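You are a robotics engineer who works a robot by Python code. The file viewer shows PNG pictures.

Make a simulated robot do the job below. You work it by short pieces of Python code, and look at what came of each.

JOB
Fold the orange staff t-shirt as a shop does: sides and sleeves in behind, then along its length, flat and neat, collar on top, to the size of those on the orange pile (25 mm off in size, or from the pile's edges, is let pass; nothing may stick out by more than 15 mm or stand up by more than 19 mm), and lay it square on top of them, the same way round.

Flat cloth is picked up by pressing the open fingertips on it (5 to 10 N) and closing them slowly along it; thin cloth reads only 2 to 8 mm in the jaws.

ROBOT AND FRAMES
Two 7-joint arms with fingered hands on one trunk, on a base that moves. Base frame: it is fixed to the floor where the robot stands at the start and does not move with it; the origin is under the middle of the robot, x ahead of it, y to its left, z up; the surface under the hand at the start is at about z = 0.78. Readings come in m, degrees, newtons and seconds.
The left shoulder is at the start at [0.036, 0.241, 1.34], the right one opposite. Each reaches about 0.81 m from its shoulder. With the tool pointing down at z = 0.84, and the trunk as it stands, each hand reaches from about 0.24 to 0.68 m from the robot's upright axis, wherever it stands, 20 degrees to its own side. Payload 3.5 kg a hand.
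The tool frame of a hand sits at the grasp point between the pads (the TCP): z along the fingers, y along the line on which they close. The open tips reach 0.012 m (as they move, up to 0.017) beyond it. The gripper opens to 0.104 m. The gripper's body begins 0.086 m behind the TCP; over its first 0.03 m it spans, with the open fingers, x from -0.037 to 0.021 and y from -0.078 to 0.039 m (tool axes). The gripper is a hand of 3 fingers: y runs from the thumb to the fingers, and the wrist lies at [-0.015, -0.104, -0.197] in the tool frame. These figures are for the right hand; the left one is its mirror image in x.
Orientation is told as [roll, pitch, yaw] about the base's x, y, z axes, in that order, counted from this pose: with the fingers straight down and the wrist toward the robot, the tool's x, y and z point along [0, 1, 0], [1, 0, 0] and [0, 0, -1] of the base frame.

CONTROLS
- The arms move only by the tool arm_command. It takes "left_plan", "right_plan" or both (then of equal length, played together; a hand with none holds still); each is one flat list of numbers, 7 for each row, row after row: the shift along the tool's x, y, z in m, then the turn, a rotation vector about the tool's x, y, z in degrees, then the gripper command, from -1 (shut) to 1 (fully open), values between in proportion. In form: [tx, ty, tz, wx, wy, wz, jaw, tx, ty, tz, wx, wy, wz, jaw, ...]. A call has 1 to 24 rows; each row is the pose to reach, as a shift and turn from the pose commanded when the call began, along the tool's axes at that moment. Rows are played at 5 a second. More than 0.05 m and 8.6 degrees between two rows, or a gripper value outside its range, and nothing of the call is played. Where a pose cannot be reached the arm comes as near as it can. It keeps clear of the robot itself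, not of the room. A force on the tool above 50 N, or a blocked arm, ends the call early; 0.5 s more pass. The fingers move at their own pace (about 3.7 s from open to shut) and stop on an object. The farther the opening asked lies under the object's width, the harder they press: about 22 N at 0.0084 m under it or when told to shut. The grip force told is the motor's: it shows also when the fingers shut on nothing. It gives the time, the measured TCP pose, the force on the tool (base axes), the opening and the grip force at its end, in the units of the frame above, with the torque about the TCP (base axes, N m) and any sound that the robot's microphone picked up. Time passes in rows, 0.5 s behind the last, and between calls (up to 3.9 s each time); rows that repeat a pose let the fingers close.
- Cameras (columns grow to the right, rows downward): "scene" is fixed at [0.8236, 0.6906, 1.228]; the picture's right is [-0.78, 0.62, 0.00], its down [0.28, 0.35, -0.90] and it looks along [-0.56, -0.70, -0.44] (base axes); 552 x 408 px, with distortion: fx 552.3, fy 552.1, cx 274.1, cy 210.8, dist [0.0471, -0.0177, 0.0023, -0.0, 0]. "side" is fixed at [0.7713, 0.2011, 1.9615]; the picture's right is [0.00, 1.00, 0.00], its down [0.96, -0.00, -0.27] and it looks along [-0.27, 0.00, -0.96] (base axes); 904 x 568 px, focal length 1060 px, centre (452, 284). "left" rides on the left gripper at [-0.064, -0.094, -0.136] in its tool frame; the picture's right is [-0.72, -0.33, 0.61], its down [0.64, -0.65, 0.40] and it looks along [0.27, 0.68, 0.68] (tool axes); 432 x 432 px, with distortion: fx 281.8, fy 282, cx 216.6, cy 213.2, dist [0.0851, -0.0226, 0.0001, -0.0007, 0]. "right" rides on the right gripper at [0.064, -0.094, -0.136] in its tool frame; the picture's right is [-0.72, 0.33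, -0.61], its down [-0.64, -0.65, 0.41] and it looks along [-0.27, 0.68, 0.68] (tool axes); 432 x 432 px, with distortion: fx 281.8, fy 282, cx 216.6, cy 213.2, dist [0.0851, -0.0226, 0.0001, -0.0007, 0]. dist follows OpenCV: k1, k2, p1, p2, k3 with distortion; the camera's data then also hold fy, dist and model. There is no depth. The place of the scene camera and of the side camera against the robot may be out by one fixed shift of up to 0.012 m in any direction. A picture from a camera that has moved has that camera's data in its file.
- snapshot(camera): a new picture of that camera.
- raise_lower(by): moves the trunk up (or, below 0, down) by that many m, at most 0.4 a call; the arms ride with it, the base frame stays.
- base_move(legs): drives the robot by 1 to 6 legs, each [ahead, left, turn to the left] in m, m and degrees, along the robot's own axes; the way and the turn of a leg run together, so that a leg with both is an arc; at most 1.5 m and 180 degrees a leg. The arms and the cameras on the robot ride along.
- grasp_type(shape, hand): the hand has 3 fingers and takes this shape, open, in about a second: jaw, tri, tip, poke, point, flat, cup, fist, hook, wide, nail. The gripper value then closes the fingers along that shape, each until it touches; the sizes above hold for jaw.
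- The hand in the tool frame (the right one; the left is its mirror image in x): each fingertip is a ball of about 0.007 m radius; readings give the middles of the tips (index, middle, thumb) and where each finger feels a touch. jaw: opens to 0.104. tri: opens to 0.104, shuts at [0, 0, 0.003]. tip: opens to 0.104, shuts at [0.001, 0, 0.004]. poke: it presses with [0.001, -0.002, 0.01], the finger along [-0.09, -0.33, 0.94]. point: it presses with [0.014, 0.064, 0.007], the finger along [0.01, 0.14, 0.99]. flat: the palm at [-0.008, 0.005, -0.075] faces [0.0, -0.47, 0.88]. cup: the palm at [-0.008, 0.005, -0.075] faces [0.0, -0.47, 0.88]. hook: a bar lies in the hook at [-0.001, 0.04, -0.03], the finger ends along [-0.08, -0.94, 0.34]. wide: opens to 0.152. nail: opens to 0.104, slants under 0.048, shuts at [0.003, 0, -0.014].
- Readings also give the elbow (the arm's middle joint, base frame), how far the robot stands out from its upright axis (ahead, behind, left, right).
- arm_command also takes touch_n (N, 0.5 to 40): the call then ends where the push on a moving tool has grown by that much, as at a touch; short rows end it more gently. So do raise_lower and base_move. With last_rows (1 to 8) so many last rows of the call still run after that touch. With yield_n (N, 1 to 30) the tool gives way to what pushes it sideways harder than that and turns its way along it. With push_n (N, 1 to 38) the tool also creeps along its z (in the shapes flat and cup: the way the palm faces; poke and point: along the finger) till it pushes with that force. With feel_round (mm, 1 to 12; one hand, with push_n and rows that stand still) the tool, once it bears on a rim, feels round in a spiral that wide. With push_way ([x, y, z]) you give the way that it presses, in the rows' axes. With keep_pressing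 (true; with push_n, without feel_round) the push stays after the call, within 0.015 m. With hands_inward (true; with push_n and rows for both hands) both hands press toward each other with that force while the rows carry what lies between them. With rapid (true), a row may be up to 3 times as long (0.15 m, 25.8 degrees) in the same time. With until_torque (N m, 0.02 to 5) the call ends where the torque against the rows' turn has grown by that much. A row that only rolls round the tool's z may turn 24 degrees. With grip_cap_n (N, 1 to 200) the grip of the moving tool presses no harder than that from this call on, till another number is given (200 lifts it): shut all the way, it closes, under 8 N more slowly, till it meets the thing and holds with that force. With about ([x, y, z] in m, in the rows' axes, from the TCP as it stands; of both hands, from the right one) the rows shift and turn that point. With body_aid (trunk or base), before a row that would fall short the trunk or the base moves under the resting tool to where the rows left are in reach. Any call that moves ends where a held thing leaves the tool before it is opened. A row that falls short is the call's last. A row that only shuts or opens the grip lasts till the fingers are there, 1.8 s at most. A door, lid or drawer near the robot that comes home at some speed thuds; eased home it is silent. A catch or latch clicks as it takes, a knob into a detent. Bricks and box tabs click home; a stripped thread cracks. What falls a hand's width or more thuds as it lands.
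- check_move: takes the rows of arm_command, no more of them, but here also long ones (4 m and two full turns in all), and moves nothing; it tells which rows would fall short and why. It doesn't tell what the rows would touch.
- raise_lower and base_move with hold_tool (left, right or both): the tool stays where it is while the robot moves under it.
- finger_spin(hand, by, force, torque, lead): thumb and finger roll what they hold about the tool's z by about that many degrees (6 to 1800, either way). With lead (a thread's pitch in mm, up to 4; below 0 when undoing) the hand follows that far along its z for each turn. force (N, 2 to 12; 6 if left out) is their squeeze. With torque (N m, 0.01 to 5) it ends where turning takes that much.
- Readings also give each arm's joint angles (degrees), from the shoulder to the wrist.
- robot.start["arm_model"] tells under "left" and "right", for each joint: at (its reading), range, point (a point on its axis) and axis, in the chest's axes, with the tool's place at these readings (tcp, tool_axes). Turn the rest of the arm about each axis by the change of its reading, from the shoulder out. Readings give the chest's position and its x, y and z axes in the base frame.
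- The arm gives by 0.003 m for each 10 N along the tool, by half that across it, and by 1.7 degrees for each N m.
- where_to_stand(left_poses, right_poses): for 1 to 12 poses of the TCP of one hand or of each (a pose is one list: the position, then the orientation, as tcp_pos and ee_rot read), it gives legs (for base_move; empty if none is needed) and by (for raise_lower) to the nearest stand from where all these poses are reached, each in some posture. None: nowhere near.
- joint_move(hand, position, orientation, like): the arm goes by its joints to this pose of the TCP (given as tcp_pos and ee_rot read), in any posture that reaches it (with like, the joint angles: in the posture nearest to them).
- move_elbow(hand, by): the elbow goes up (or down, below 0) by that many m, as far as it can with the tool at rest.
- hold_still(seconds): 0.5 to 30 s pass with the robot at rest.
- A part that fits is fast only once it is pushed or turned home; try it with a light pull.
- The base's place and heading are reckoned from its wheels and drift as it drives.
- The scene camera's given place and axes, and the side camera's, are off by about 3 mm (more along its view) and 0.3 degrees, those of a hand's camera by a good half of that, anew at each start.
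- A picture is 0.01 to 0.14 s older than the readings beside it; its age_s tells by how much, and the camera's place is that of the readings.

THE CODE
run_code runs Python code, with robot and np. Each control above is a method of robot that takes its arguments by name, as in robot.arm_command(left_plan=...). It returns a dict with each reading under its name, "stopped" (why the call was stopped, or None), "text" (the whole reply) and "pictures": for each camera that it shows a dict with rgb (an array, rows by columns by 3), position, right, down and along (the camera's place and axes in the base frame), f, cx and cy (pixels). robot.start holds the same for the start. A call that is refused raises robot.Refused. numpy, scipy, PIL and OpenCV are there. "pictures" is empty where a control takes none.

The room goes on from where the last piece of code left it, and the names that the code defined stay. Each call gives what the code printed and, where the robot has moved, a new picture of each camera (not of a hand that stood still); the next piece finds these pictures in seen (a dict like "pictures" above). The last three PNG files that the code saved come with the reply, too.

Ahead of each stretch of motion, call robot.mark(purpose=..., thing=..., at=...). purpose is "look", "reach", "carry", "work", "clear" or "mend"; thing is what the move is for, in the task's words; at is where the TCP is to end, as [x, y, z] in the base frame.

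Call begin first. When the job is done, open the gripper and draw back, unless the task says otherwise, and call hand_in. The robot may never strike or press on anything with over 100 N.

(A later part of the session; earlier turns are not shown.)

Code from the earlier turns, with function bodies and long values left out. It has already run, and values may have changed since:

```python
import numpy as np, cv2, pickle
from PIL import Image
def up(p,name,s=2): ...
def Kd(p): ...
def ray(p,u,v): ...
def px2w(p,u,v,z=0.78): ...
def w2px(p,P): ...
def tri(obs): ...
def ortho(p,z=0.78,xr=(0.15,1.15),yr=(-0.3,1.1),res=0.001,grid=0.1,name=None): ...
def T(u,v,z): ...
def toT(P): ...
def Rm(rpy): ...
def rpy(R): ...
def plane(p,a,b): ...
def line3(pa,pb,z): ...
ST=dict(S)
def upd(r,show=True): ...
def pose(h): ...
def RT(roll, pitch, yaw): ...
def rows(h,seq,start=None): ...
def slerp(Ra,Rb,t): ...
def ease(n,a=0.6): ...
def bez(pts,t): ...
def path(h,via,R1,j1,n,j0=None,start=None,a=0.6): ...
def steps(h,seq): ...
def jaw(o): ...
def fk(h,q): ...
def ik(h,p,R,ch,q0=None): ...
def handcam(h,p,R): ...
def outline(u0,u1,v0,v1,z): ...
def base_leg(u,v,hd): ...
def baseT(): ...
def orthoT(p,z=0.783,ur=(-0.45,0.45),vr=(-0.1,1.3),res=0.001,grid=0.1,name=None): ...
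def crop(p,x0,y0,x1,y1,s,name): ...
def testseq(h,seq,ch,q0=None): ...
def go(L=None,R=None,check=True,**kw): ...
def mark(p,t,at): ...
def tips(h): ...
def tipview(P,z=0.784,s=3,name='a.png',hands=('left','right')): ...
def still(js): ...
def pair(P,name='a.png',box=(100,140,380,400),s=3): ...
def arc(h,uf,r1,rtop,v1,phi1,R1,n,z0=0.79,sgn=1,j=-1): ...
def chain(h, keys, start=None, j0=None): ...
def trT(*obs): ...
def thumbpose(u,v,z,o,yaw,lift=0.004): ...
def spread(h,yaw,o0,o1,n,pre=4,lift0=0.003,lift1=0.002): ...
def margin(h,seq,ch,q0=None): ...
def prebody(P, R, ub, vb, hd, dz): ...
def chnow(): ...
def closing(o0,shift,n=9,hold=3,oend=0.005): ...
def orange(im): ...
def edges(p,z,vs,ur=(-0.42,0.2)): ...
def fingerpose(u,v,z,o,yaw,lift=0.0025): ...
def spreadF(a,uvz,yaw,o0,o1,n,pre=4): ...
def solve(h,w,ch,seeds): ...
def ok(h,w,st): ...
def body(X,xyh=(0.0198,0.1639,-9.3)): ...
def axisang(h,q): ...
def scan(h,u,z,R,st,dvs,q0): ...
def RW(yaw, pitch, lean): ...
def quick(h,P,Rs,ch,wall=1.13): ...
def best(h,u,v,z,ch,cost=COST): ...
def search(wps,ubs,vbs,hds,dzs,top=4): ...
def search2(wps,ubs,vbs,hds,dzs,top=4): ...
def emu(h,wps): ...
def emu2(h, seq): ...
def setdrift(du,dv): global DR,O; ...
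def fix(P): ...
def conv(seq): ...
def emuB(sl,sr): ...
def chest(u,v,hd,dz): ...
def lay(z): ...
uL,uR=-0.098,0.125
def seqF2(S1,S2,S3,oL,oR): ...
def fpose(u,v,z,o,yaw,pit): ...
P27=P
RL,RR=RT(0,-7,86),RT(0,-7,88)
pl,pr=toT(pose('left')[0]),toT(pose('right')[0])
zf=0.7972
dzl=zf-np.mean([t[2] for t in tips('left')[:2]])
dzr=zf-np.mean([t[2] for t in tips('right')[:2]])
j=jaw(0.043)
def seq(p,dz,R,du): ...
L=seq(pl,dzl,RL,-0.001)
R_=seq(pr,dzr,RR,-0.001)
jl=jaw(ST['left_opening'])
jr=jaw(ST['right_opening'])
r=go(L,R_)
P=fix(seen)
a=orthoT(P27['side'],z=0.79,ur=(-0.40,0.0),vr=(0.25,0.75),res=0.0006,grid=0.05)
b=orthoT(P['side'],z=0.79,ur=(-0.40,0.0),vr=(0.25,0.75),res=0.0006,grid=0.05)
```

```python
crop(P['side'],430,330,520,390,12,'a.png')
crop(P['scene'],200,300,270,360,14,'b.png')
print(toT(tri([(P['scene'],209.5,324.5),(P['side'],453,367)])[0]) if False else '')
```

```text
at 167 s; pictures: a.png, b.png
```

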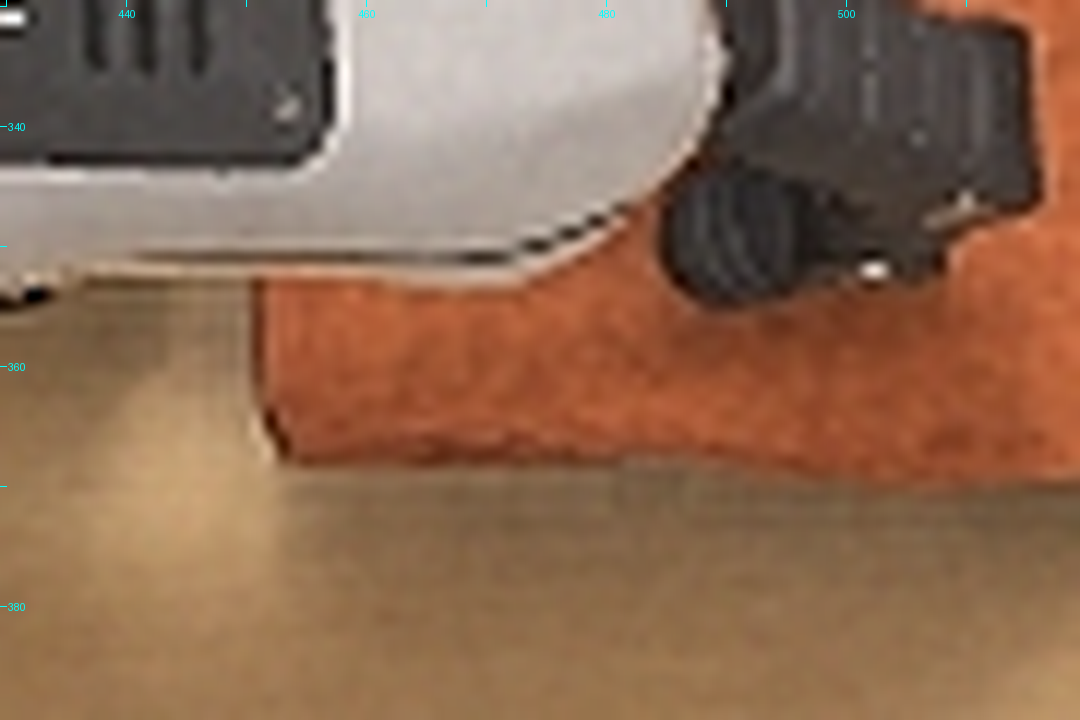

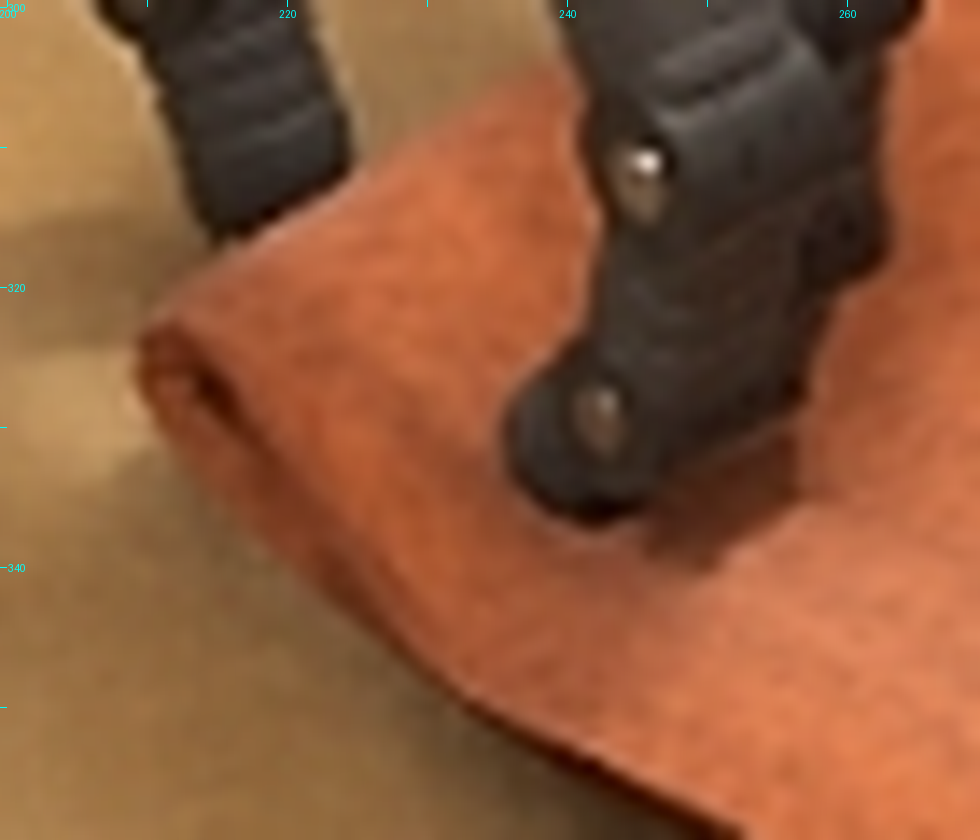

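```python
print(trT((P['scene'],209.8,326),(P['side'],452.5,367)))
print(trT((P['scene'],212,322.5),(P['side'],453,364)))
# finger ball check
print(trT((P['scene'],241.5,331),(P['side'],491,349)), toT(tips('right')[1]))
# print end on the fold edge, both hand cams: intersect with v plane
for h,px in (('left',(293,244)),('right',(143,243))):
    c,r=ray(P[h],*px);c_=toT(c);r_=toT(c+r)-c_
    for v in (0.31,0.315,0.32,0.325):
        t=(v-c_[1])/r_[1];print(h,v,(c_+r_*t).round(4))
a=orthoT(P['left'],z=0.80,ur=(-0.38,-0.05),vr=(0.27,0.42),res=0.0004,grid=0.02)
b=orthoT(P['right'],z=0.80,ur=(-0.38,-0.05),vr=(0.27,0.42),res=0.0004,grid=0.02)
c=orthoT(P['side'],z=0.80,ur=(-0.38,-0.05),vr=(0.27,0.42),res=0.0004,grid=0.02)
Image.fromarray(np.hstack([a,b,c])).save('a.png')
```

```text
(array([-0.076,  0.312,  0.789]), array([0., 0.]))
(array([-0.079,  0.313,  0.793]), array([0., 0.]))
(array([-0.089,  0.357,  0.799]), array([0., 0.])) [-0.087  0.356  0.798]
left 0.31 [-0.28   0.31   0.811]
left 0.315 [-0.28   0.315  0.804]
left 0.32 [-0.281  0.32   0.798]
left 0.325 [-0.282  0.325  0.792]
right 0.31 [-0.143  0.31   0.804]
right 0.315 [-0.142  0.315  0.797]
right 0.32 [-0.14   0.32   0.791]
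right 0.325 [-0.139  0.325  0.784]
at 167 s; pictures: a.png
```

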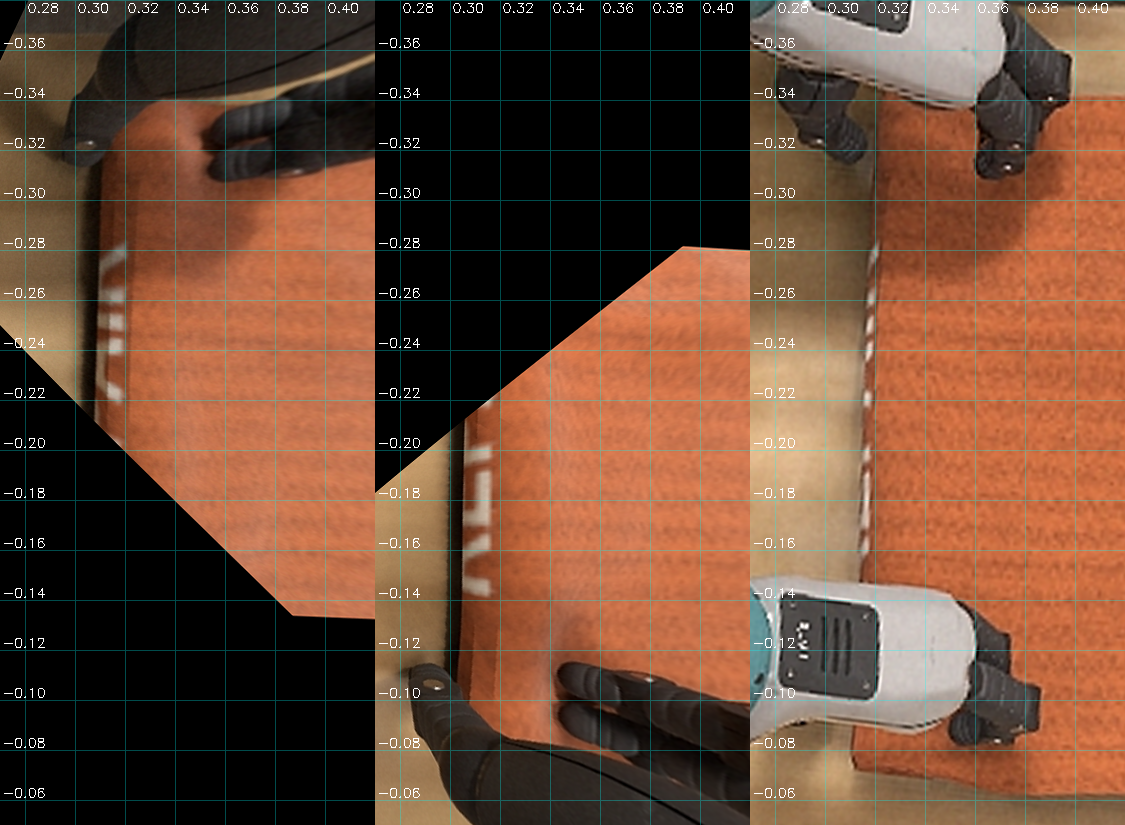

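```python
def scoop(h,yaw,pit,zf,n=10,oend=0.007):
    p,R=pose(h);tp=tips(h);F=(tp[0]+tp[1])/2;loc=R.T@(F-p)
    o0=ST[h+'_opening'];R1=RT(0,pit,yaw);F1=np.r_[F[:2],zf];p1=F1-R1@loc
    out=[(p+(p1-p)*0.6,slerp(R,R1,0.6),jaw(0.043)),(p1,R1,jaw(0.043))]
    print(h,'thumb z',(p1+R1@np.array(ST[h+'_fingertips'][2]))[2])
    for t in np.arange(1,n+1)/n:
        o=o0*(1-t);s=min(o0-o,o0-oend)/2
        out.append((p1+R1@np.array([0,s,0]),R1,jaw(o)))
    return out+[(out[-1][0],R1,-1)]*2
L=scoop('left',86,-9.8,0.7953);R_=scoop('right',88,-9.0,0.7957)
mark('reach','orange staff t-shirt: both corners of the length fold',L[-1][0])
r=go(L,R_)
for h in ('left','right'): print(h,toT(pose(h)[0]).round(4),[toT(t).round(4) for t in tips(h)],ST[h+'_force'],ST[h+'_opening'])
```

```text
left thumb z 0.7875617045252006
right thumb z 0.7878897847782019
t 171.2 stopped None
  left T [-0.323  0.354  0.799] rot [0.2, -10.0, 93.2] F [-0.7, -1.5, 3.4] open 0.0077 gf 22.1
  right T [-0.1    0.343  0.799] rot [-0.2, -9.2, 95.0] F [-0.7, -1.8, 4.1] open 0.0127 gf 22.1
left [-0.323  0.354  0.799] [array([-0.314,  0.365,  0.797]), array([-0.332,  0.365,  0.797]), array([-0.321,  0.346,  0.796])] [-0.7, -1.5, 3.4] 0.0077
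right [-0.1    0.343  0.799] [array([-0.105,  0.359,  0.798]), array([-0.089,  0.355,  0.798]), array([-0.103,  0.339,  0.798])] [-0.7, -1.8, 4.1] 0.0127
at 171 s; pictures: scene, right, left, side
```

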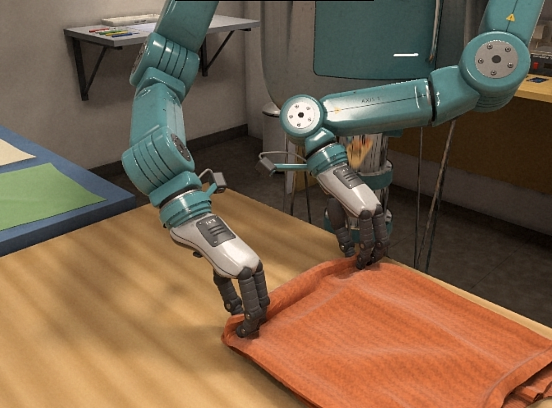

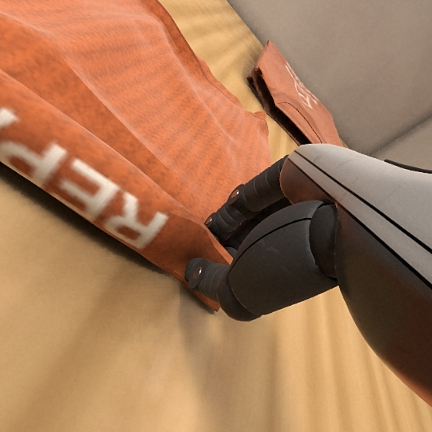

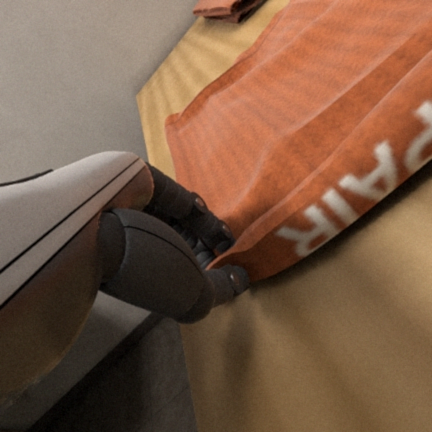

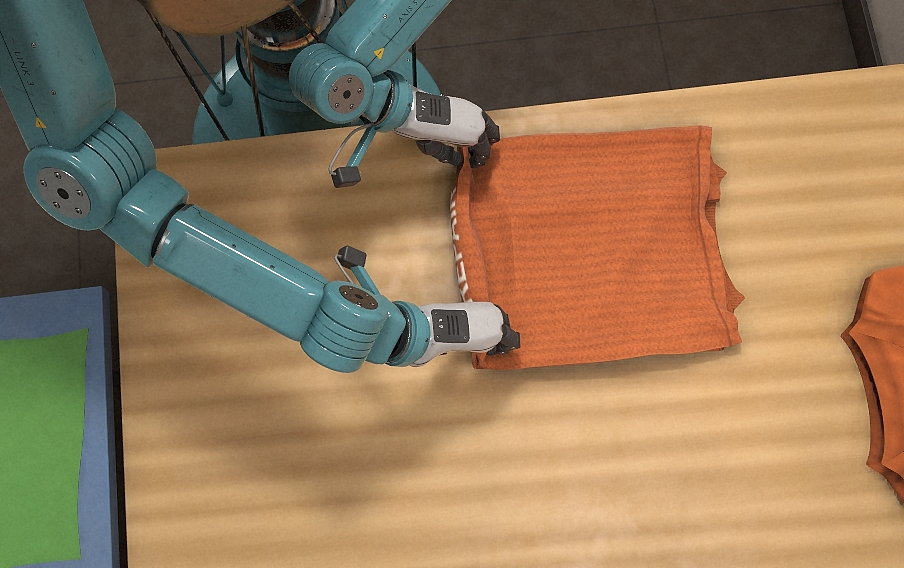

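```python
P=fix(seen);P29=P
orthoT(P['side'],z=0.79,ur=(-0.40,0.0),vr=(0.25,0.75),res=0.0005,grid=0.05,name='a.png')
crop(P['scene'],200,230,400,380,6,'b.png')
pair(P,'c.png',box=(130,150,330,340),s=4)
```

```text
at 171 s; pictures: a.png, b.png, c.png
```

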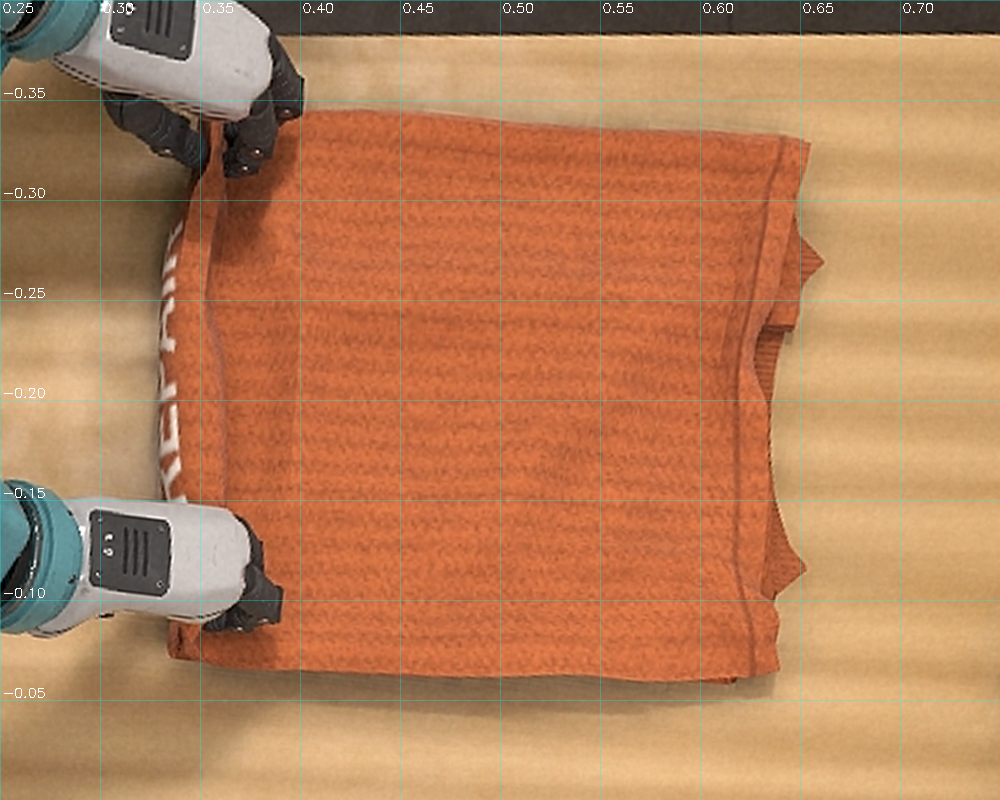

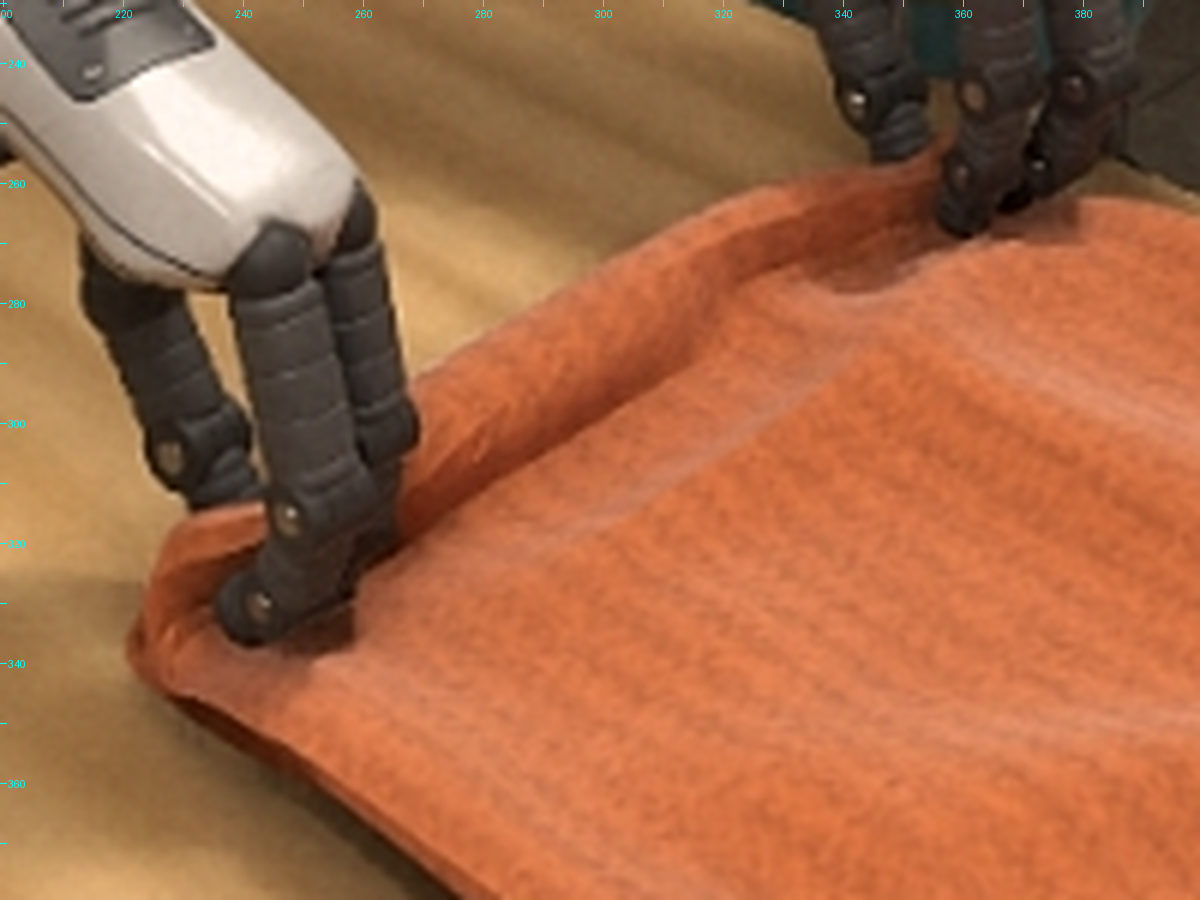

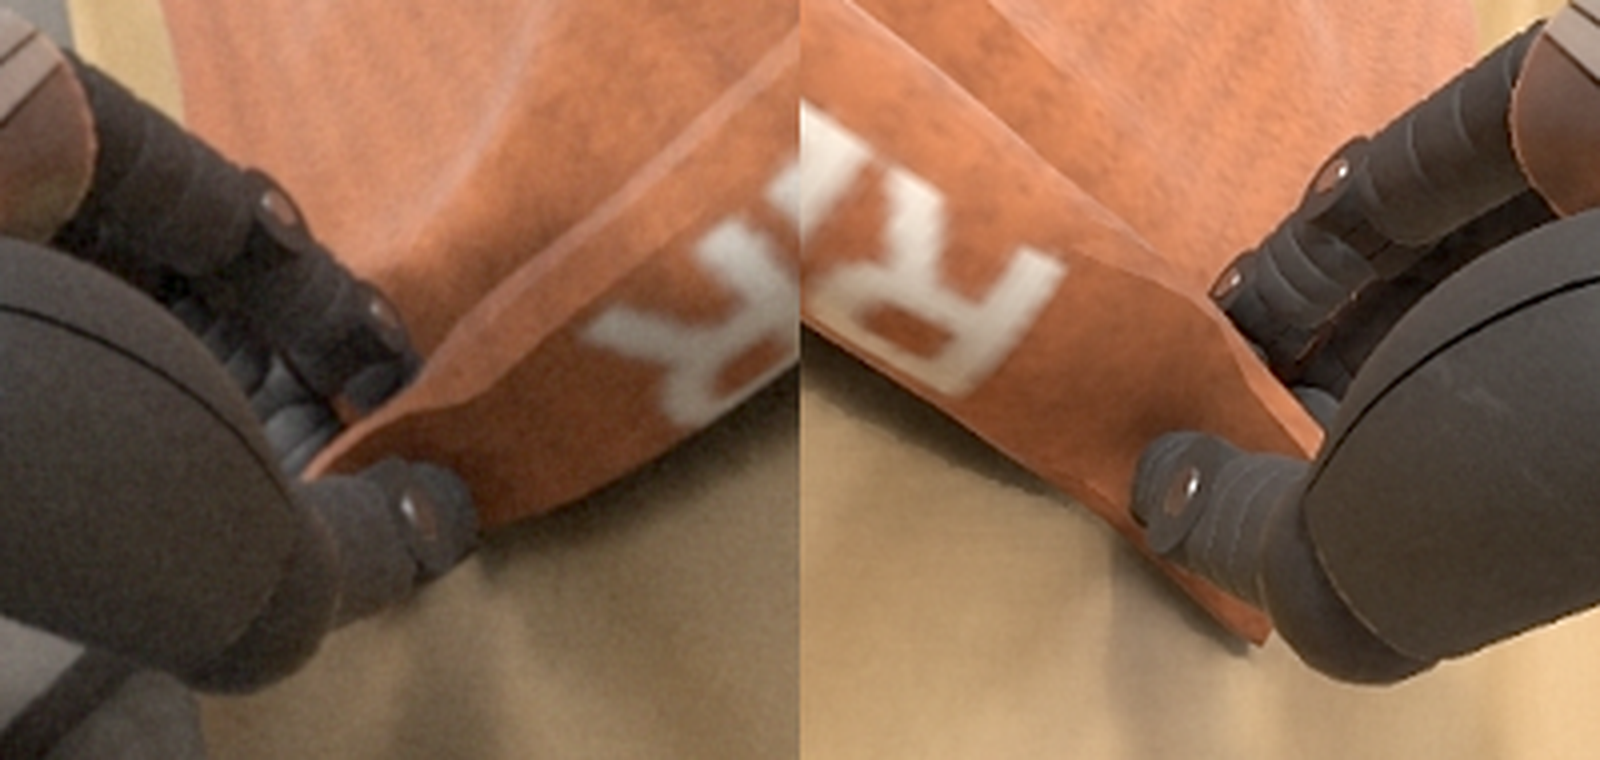

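```python
pl,pr=toT(pose('left')[0]),toT(pose('right')[0]);print(pl,pr,baseT())
def liftseq(du,v1,z1,oL,oR,n=20,pw=3,pv=1.0):
    L=[];R_=[]
    for t in ease(n,0.6):
        s=t**pw;w=t**pv;z=0.799+(z1-0.799)*t
        L.append((T(pl[0]+du*s,pl[1]+(v1-pl[1])*w,z),slerp(pose('left')[1],RW(*oL),t),-1))
        R_.append((T(pr[0]+du*s,pr[1]+(v1-0.003-pr[1])*w,z),slerp(pose('right')[1],RW(*oR),t),-1))
    return L,R_
def chk(L,R_):
    t=robot.check_move(left_plan=rows('left',L),right_plan=rows('right',R_))['text']
    return ' | '.join(x[:260] for x in t.split('\n') if 'fingertips' not in x)
for du,v1,pw in ((0.0,0.55,3),(0.1,0.55,3),(0.2,0.55,3),(0.1,0.48,3),(0.2,0.48,3),(0.2,0.40,3),(0.0,0.62,3)):
    L,R_=liftseq(du,v1,1.165,(80,22,18),(80,-15,10),pw=pw)
    print(du,v1,pw,steps('left',L),chk(L,R_))
```

```text
[-0.322  0.354  0.799] [-0.1    0.343  0.799] (array([-0.61 ,  0.149]), np.float64(37.6))
0.0 0.55 3 (np.float64(0.028), np.float64(2.4)) every row is in reach
0.1 0.55 3 (np.float64(0.028), np.float64(2.4)) every row is in reach
0.2 0.55 3 (np.float64(0.031), np.float64(2.4)) right hand would fall short: row 17, 18, 19, 20 (row 17: the arm is stretched; short by 0.016 m and 0.0 degrees; no clear posture reaches the last pose from here; it does with the base 0.1 m ahead and 0.0 to the left; with body_aid the robot looks for a place 
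0.1 0.48 3 (np.float64(0.027), np.float64(2.4)) every row is in reach
0.2 0.48 3 (np.float64(0.03), np.float64(2.4)) right hand would fall short: row 19, 20 (row 19: the arm is stretched; short by 0.006 m and 0.0 degrees; no clear posture reaches the last pose from here; it does with the base 0.1 m ahead and 0.0 to the left; it does with the tool turned by [21.0, -22.0, -2.0
0.2 0.4 3 (np.float64(0.029), np.float64(2.4)) every row is in reach
0.0 0.62 3 (np.float64(0.03), np.float64(2.4)) every row is in reach
at 172 s; pictures: scene, side
```

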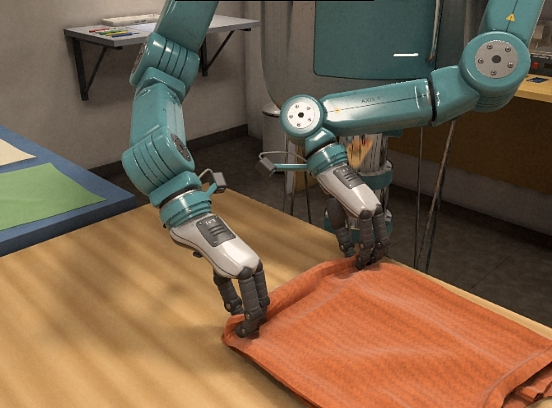

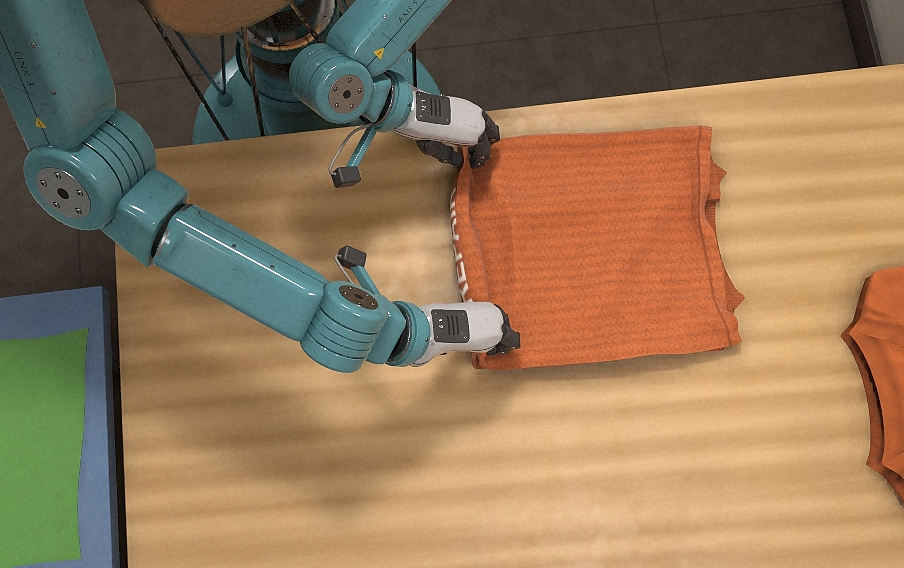

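```python
Lp=0.335
def lay(z): return 0.757+(Lp-(z-0.812))+0.012*np.clip((0.812+Lp-z)/0.1,0,1)
def seqF3(S2,S3,oL,oR,zt=1.168,zs=1.0):
    sl=[];sr=[]
    def add(st,ul,ur,v,z,a,b): sl.append((st,T(ul,v,z),RW(*a)));sr.append((st,T(ur,v-0.004,z),RW(*b)))
    b,hd=baseT();v1=0.74-S2[1]+b[1];du=uL-S2[0]+b[0]-pl[0]
    for t in (0.15,0.35,0.55,0.75,0.9,1):
        add(None,pl[0]+du*t**3,pr[0]+du*t**3,0.35+(v1-0.35)*t,0.799+(zt-0.799)*t,np.array((86,-10,0))*(1-t)+np.array(oL[0])*t,np.array((88,-9,0))*(1-t)+np.array(oR[0])*t)
    add(S2[:3]+(-0.115,),uL,uR,0.74,zt,oL[0],oR[0])
    add(S2,uL,uR,0.74,zt,oL[0],oR[0])
    for t in (0.33,0.66,1):
        z=zt-(zt-zs)*t;add(S2,uL,uR,lay(z),z,np.array(oL[0])*(1-t)+np.array(oL[1])*t,np.array(oR[0])*(1-t)+np.array(oR[1])*t)
    for t in (0.33,0.66,1):
        add(tuple(np.array(S2)*(1-t)+np.array(S3)*t),uL,uR,lay(zs),zs,oL[1],oR[1])
    for t in (0.25,0.5,0.75,1):
        z=zs-(zs-0.83)*t;add(S3,uL,uR,lay(z),z,np.array(oL[1])*(1-t)+np.array(oL[2])*t,np.array(oR[1])*(1-t)+np.array(oR[2])*t)
    return sl,sr
C=[((-0.59,0.56,37.6,-0.17),(-0.59,0.755,37.6,-0.17),[(80,22,22),(80,20,22),(80,10,12)],[(82,-12,8),(75,-20,12),(68,-20,16)]),
((-0.59,0.53,37.6,-0.17),(-0.59,0.755,37.6,-0.17),[(80,20,15),(80,20,18),(80,5,10)],[(82,-12,8),(75,-20,12),(68,-20,16)]),
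((-0.59,0.53,37.6,-0.17),(-0.59,0.755,37.6,-0.17),[(80,15,10),(80,15,12),(80,0,5)],[(82,-12,8),(75,-20,12),(70,-20,14)]),
((-0.59,0.53,37.6,-0.17),(-0.59,0.755,37.6,-0.17),[(80,10,5),(80,10,5),(80,-10,0)],[(82,-12,8),(78,-20,12),(75,-20,12)]),
((-0.59,0.56,37.6,-0.17),(-0.59,0.755,37.6,-0.17),[(80,10,5),(80,10,5),(80,-10,0)],[(82,-12,4),(78,-20,8),(75,-20,8)]),
]
for c in C: print(c,'\n   ',emuB(*seqF3(*c)))
```

```text
((-0.59, 0.56, 37.6, -0.17), (-0.59, 0.755, 37.6, -0.17), [(80, 22, 22), (80, 20, 22), (80, 10, 12)], [(82, -12, 8), (75, -20, 12), (68, -20, 16)]) 
    every row is in reach
((-0.59, 0.53, 37.6, -0.17), (-0.59, 0.755, 37.6, -0.17), [(80, 20, 15), (80, 20, 18), (80, 5, 10)], [(82, -12, 8), (75, -20, 12), (68, -20, 16)]) 
    every row is in reach
((-0.59, 0.53, 37.6, -0.17), (-0.59, 0.755, 37.6, -0.17), [(80, 15, 10), (80, 15, 12), (80, 0, 5)], [(82, -12, 8), (75, -20, 12), (70, -20, 14)]) 
    every row is in reach
((-0.59, 0.53, 37.6, -0.17), (-0.59, 0.755, 37.6, -0.17), [(80, 10, 5), (80, 10, 5), (80, -10, 0)], [(82, -12, 8), (78, -20, 12), (75, -20, 12)]) 
    left hand would fall short: row 6, 7, 8, 14, 15 (row 6: joint 2 at its end (1 is at the shoulder); short by 0.01 m and 0.0 degrees; another posture of the arm reaches the last pose; with body_aid the  | right hand would fall short: row 11 (row 11: the arm is stretched; short by 0.008 m and 0.0 degrees; another posture of the arm reaches the last pose; with body_aid the robot looks for a place from wh
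((-0.59, 0.56, 37.6, -0.17), (-0.59, 0.755, 37.6, -0.17), [(80, 10, 5), (80, 10, 5), (80, -10, 0)], [(82, -12, 4), (78, -20, 8), (75, -20, 8)]) 
    left hand would fall short: row 6, 7, 8, 9, 14, 15 (row 6: joint 2 at its end (1 is at the shoulder); short by 0.028 m and 1.0 degrees; another posture of the arm reaches the last pose; with body_aid  | right hand would fall short: row 18 (row 18: the arm is stretched; short by 0.008 m and 0.0 degrees; the last pose is in reach with the trunk moved by -0.15 m; with body_aid the robot looks for a plac
at 172 s; pictures: scene, side
```

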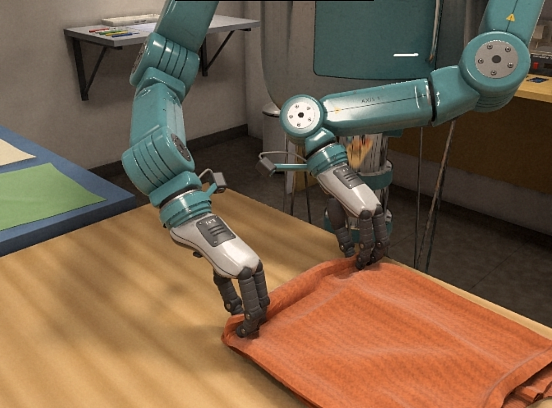

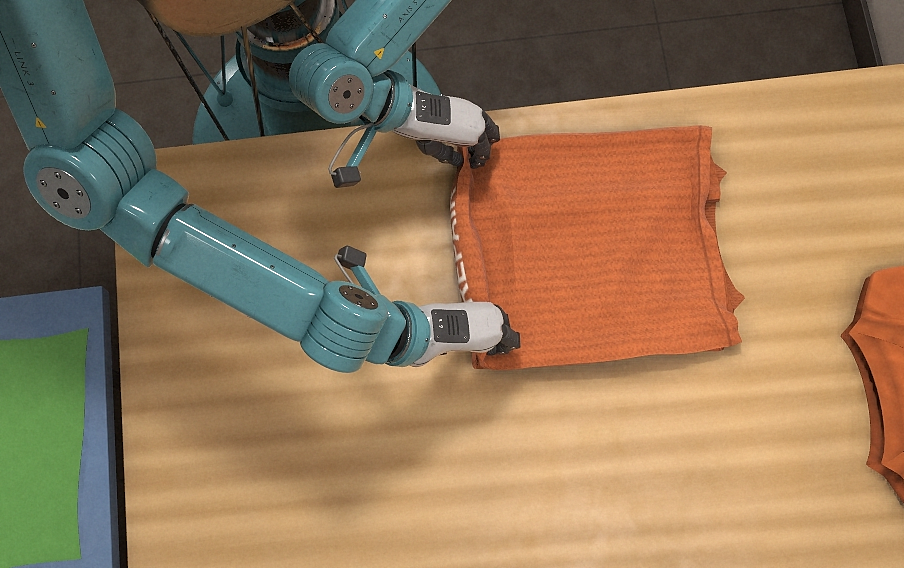

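```python
oL=[(80,15,10),(80,15,12),(80,0,5)];oR=[(82,-12,8),(75,-20,12),(70,-20,14)]
L,R_=liftseq(0.204,0.359,1.168,oL[0],oR[0],n=24,pw=3.5)
print(steps('left',L),steps('right',R_))
mark('carry','orange staff t-shirt: lift the folded packet',L[-1][0])
r=go(L,R_)
```

```text
(np.float64(0.025), np.float64(1.5)) (np.float64(0.025), np.float64(0.6))
t 176.9 stopped None
  left T [-0.119  0.361  1.167] rot [-10.1, 13.1, 84.7] F [0.0, -0.3, -1.5] open 0.0034 gf 22.5
  right T [0.106 0.357 1.165] rot [-7.8, -12.7, 90.7] F [-1.5, 0.2, -0.2] open 0.0124 gf 22.1
at 177 s; pictures: scene, right, left, side
```

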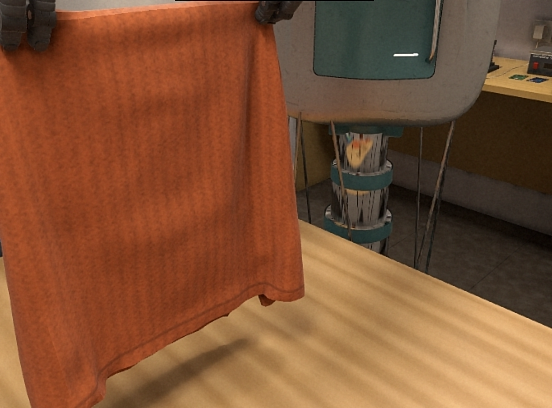

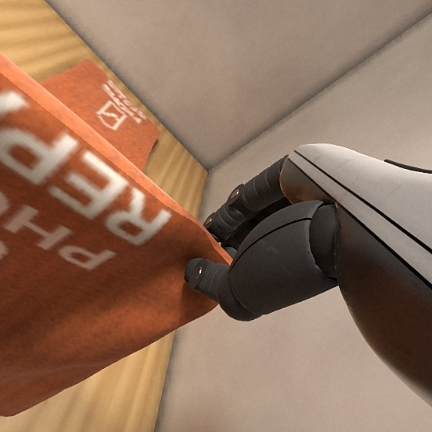

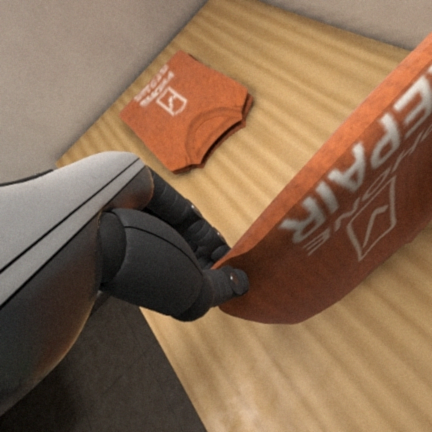

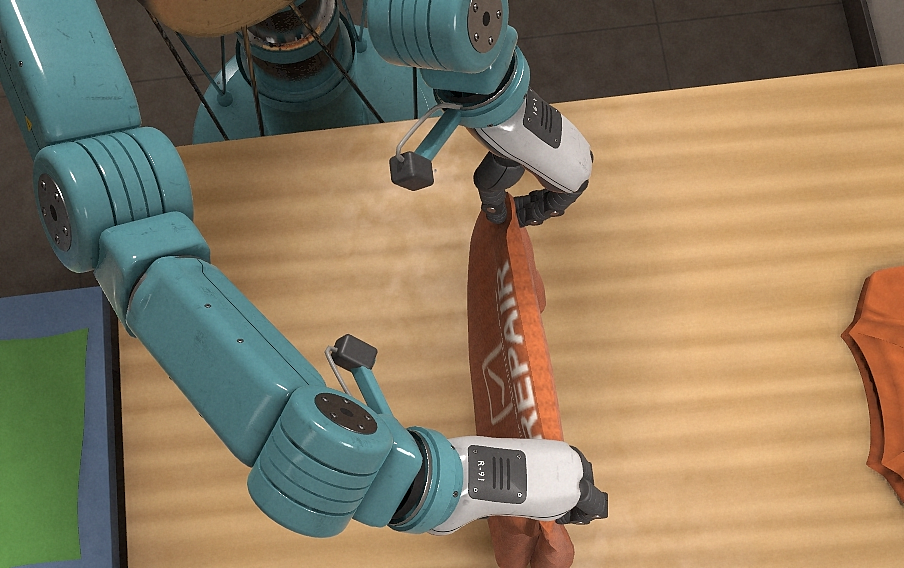

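```python
P={}
for c in ['scene','side','left','right']:
    P.update(robot.snapshot(camera=c)['pictures'])
P=fix(P);P30=P
crop(P['scene'],0,0,340,408,3,'a.png')
crop(P['side'],420,170,640,568,3,'b.png')
Image.fromarray(np.hstack([P['left']['rgb'],P['right']['rgb']])).resize((1728,864),Image.LANCZOS).save('c.png')
def onv(p,x,y,v):
    c,r=ray(p,x,y);c_=toT(c);r_=toT(c+r)-c_;return (c_+r_*(v-c_[1])/r_[1]).round(4)
for px in ((304,296),(268,305),(105,378),(230,310)):
    print(px,[onv(P['scene'],*px,v) for v in (0.34,0.36,0.38)])
print(toT(P['scene']['position']))
```

```text
(304, 296) [array([-0.222,  0.34 ,  0.775]), array([-0.199,  0.36 ,  0.796]), array([-0.176,  0.38 ,  0.818])]
(268, 305) [array([-0.151,  0.34 ,  0.796]), array([-0.131,  0.36 ,  0.817]), array([-0.111,  0.38 ,  0.837])]
(105, 378) [array([0.081, 0.34 , 0.828]), array([0.09 , 0.36 , 0.847]), array([0.099, 0.38 , 0.866])]
(230, 310) [array([-0.086,  0.34 ,  0.823]), array([-0.069,  0.36 ,  0.842]), array([-0.053,  0.38 ,  0.861])]
[0.267 0.762 1.228]
at 178 s; pictures: a.png, b.png, c.png
```

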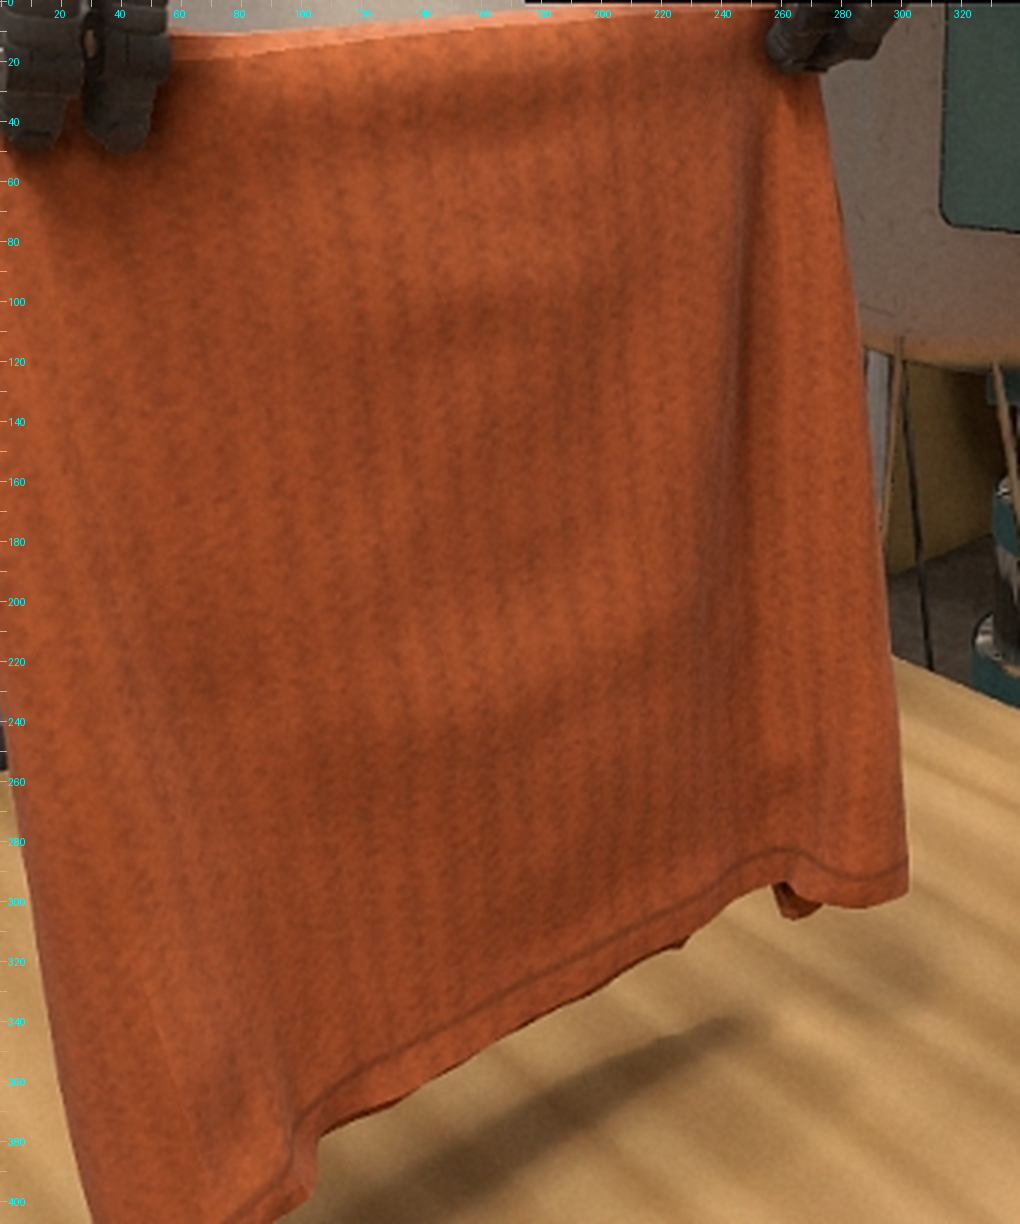

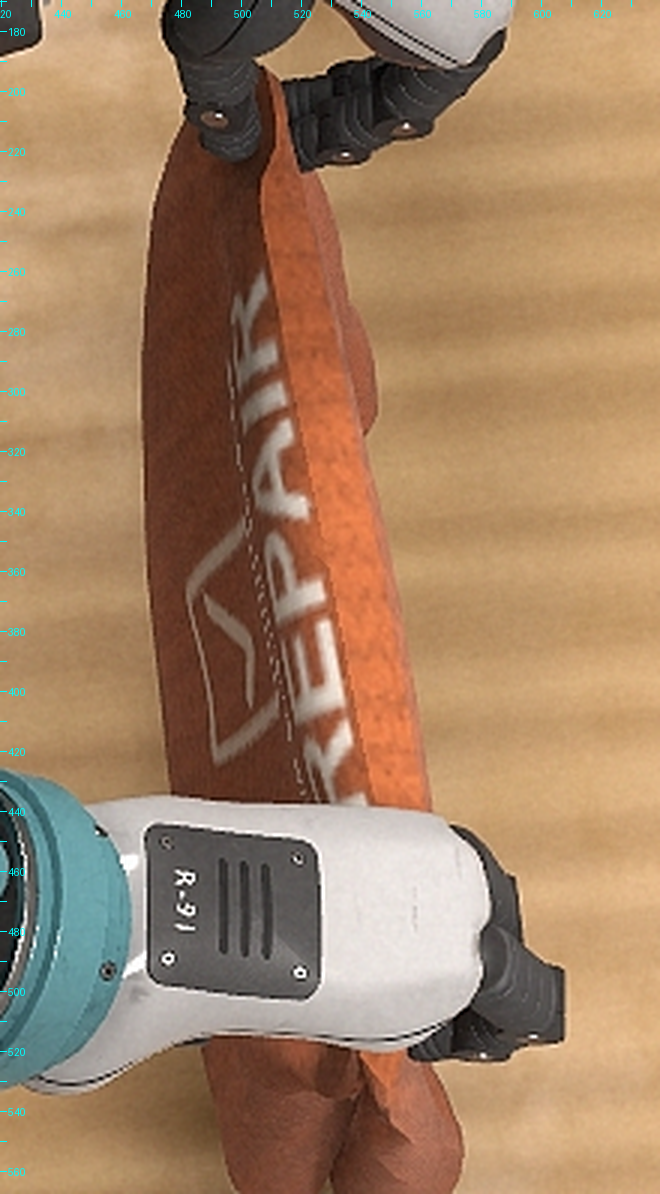

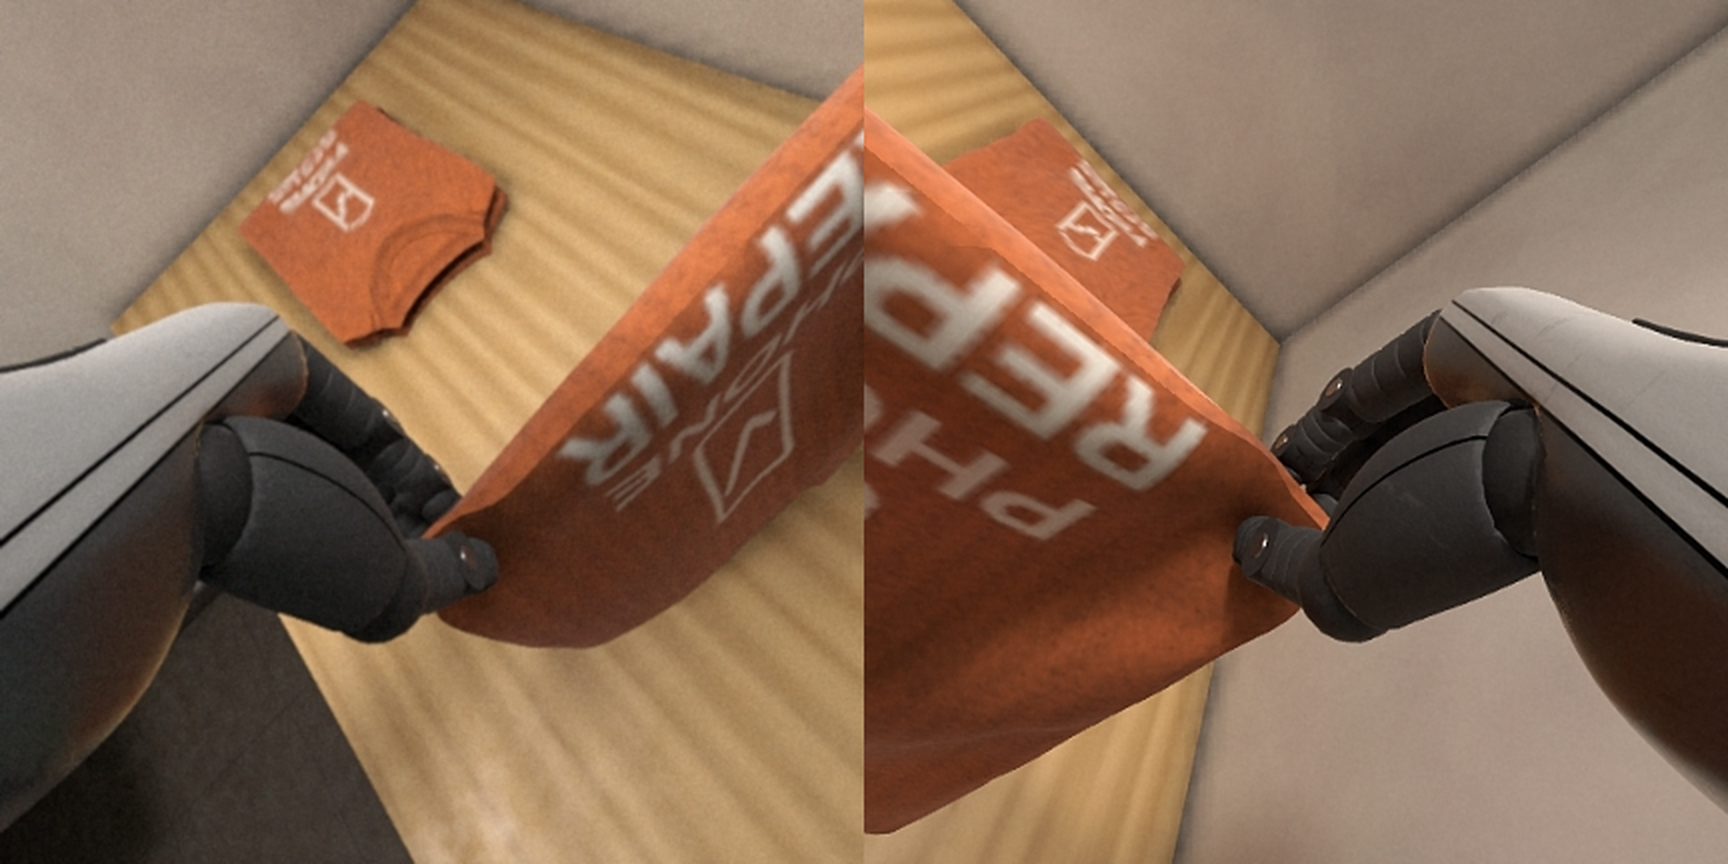

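```python
leg=base_leg(-0.59,0.516,37.6);print(leg)
mark('carry','orange staff t-shirt: to the orange pile',T(-0.099,0.728,1.167))
r=upd(robot.base_move(legs=[leg]))
print(baseT(),r['text'][:600])
```

```text
[0.24007941205545674, 0.27887437429596473, 0.05000000000000426]
t 180.6 stopped None
  left T [-0.102  0.729  1.166] rot [-10.2, 13.1, 84.8] F [0.0, 0.5, -1.6] open 0.0034 gf 22.5
  right T [0.123 0.725 1.165] rot [-7.8, -12.6, 90.8] F [-0.5, -0.2, -1.3] open 0.0124 gf 22.0
(array([-0.593,  0.513]), np.float64(37.9)) time: 180.6
left_tcp_pos: [0.4588, 0.6069, 1.1664]
left_ee_rot: [-10.2, 13.1, 84.8]
left_force: [0.0, 0.5, -1.6]
left_moment: [-0.07, -0.1, -0.02]
left_opening: 0.0034
left_gripper_force: 22.5
left_shape: jaw
left_fingertips: [[-0.0022, 0.0092, 0.0044], [0.0111, 0.0071, 0.003], [-0.0008, -0.0093, 0.0025]]
left_joint angles: [105.9, -18.8, -87.3, 49.0, 73.3, -95.6, 110.3]
left_elbow: [0.14, 0.638, 1.341]
right_tcp_pos: [0.6823, 0.6305, 1.1649]
right_ee_rot: [-7.8, -12.6, 90.8]
right_force: [-0.5, -0.2, -1.3]
right_moment: [0.06, -0.03, -0.02]
right_opening: 0.0124
right_gripper_force: 22.0
righ
at 181 s; pictures: scene, right, left, side
```

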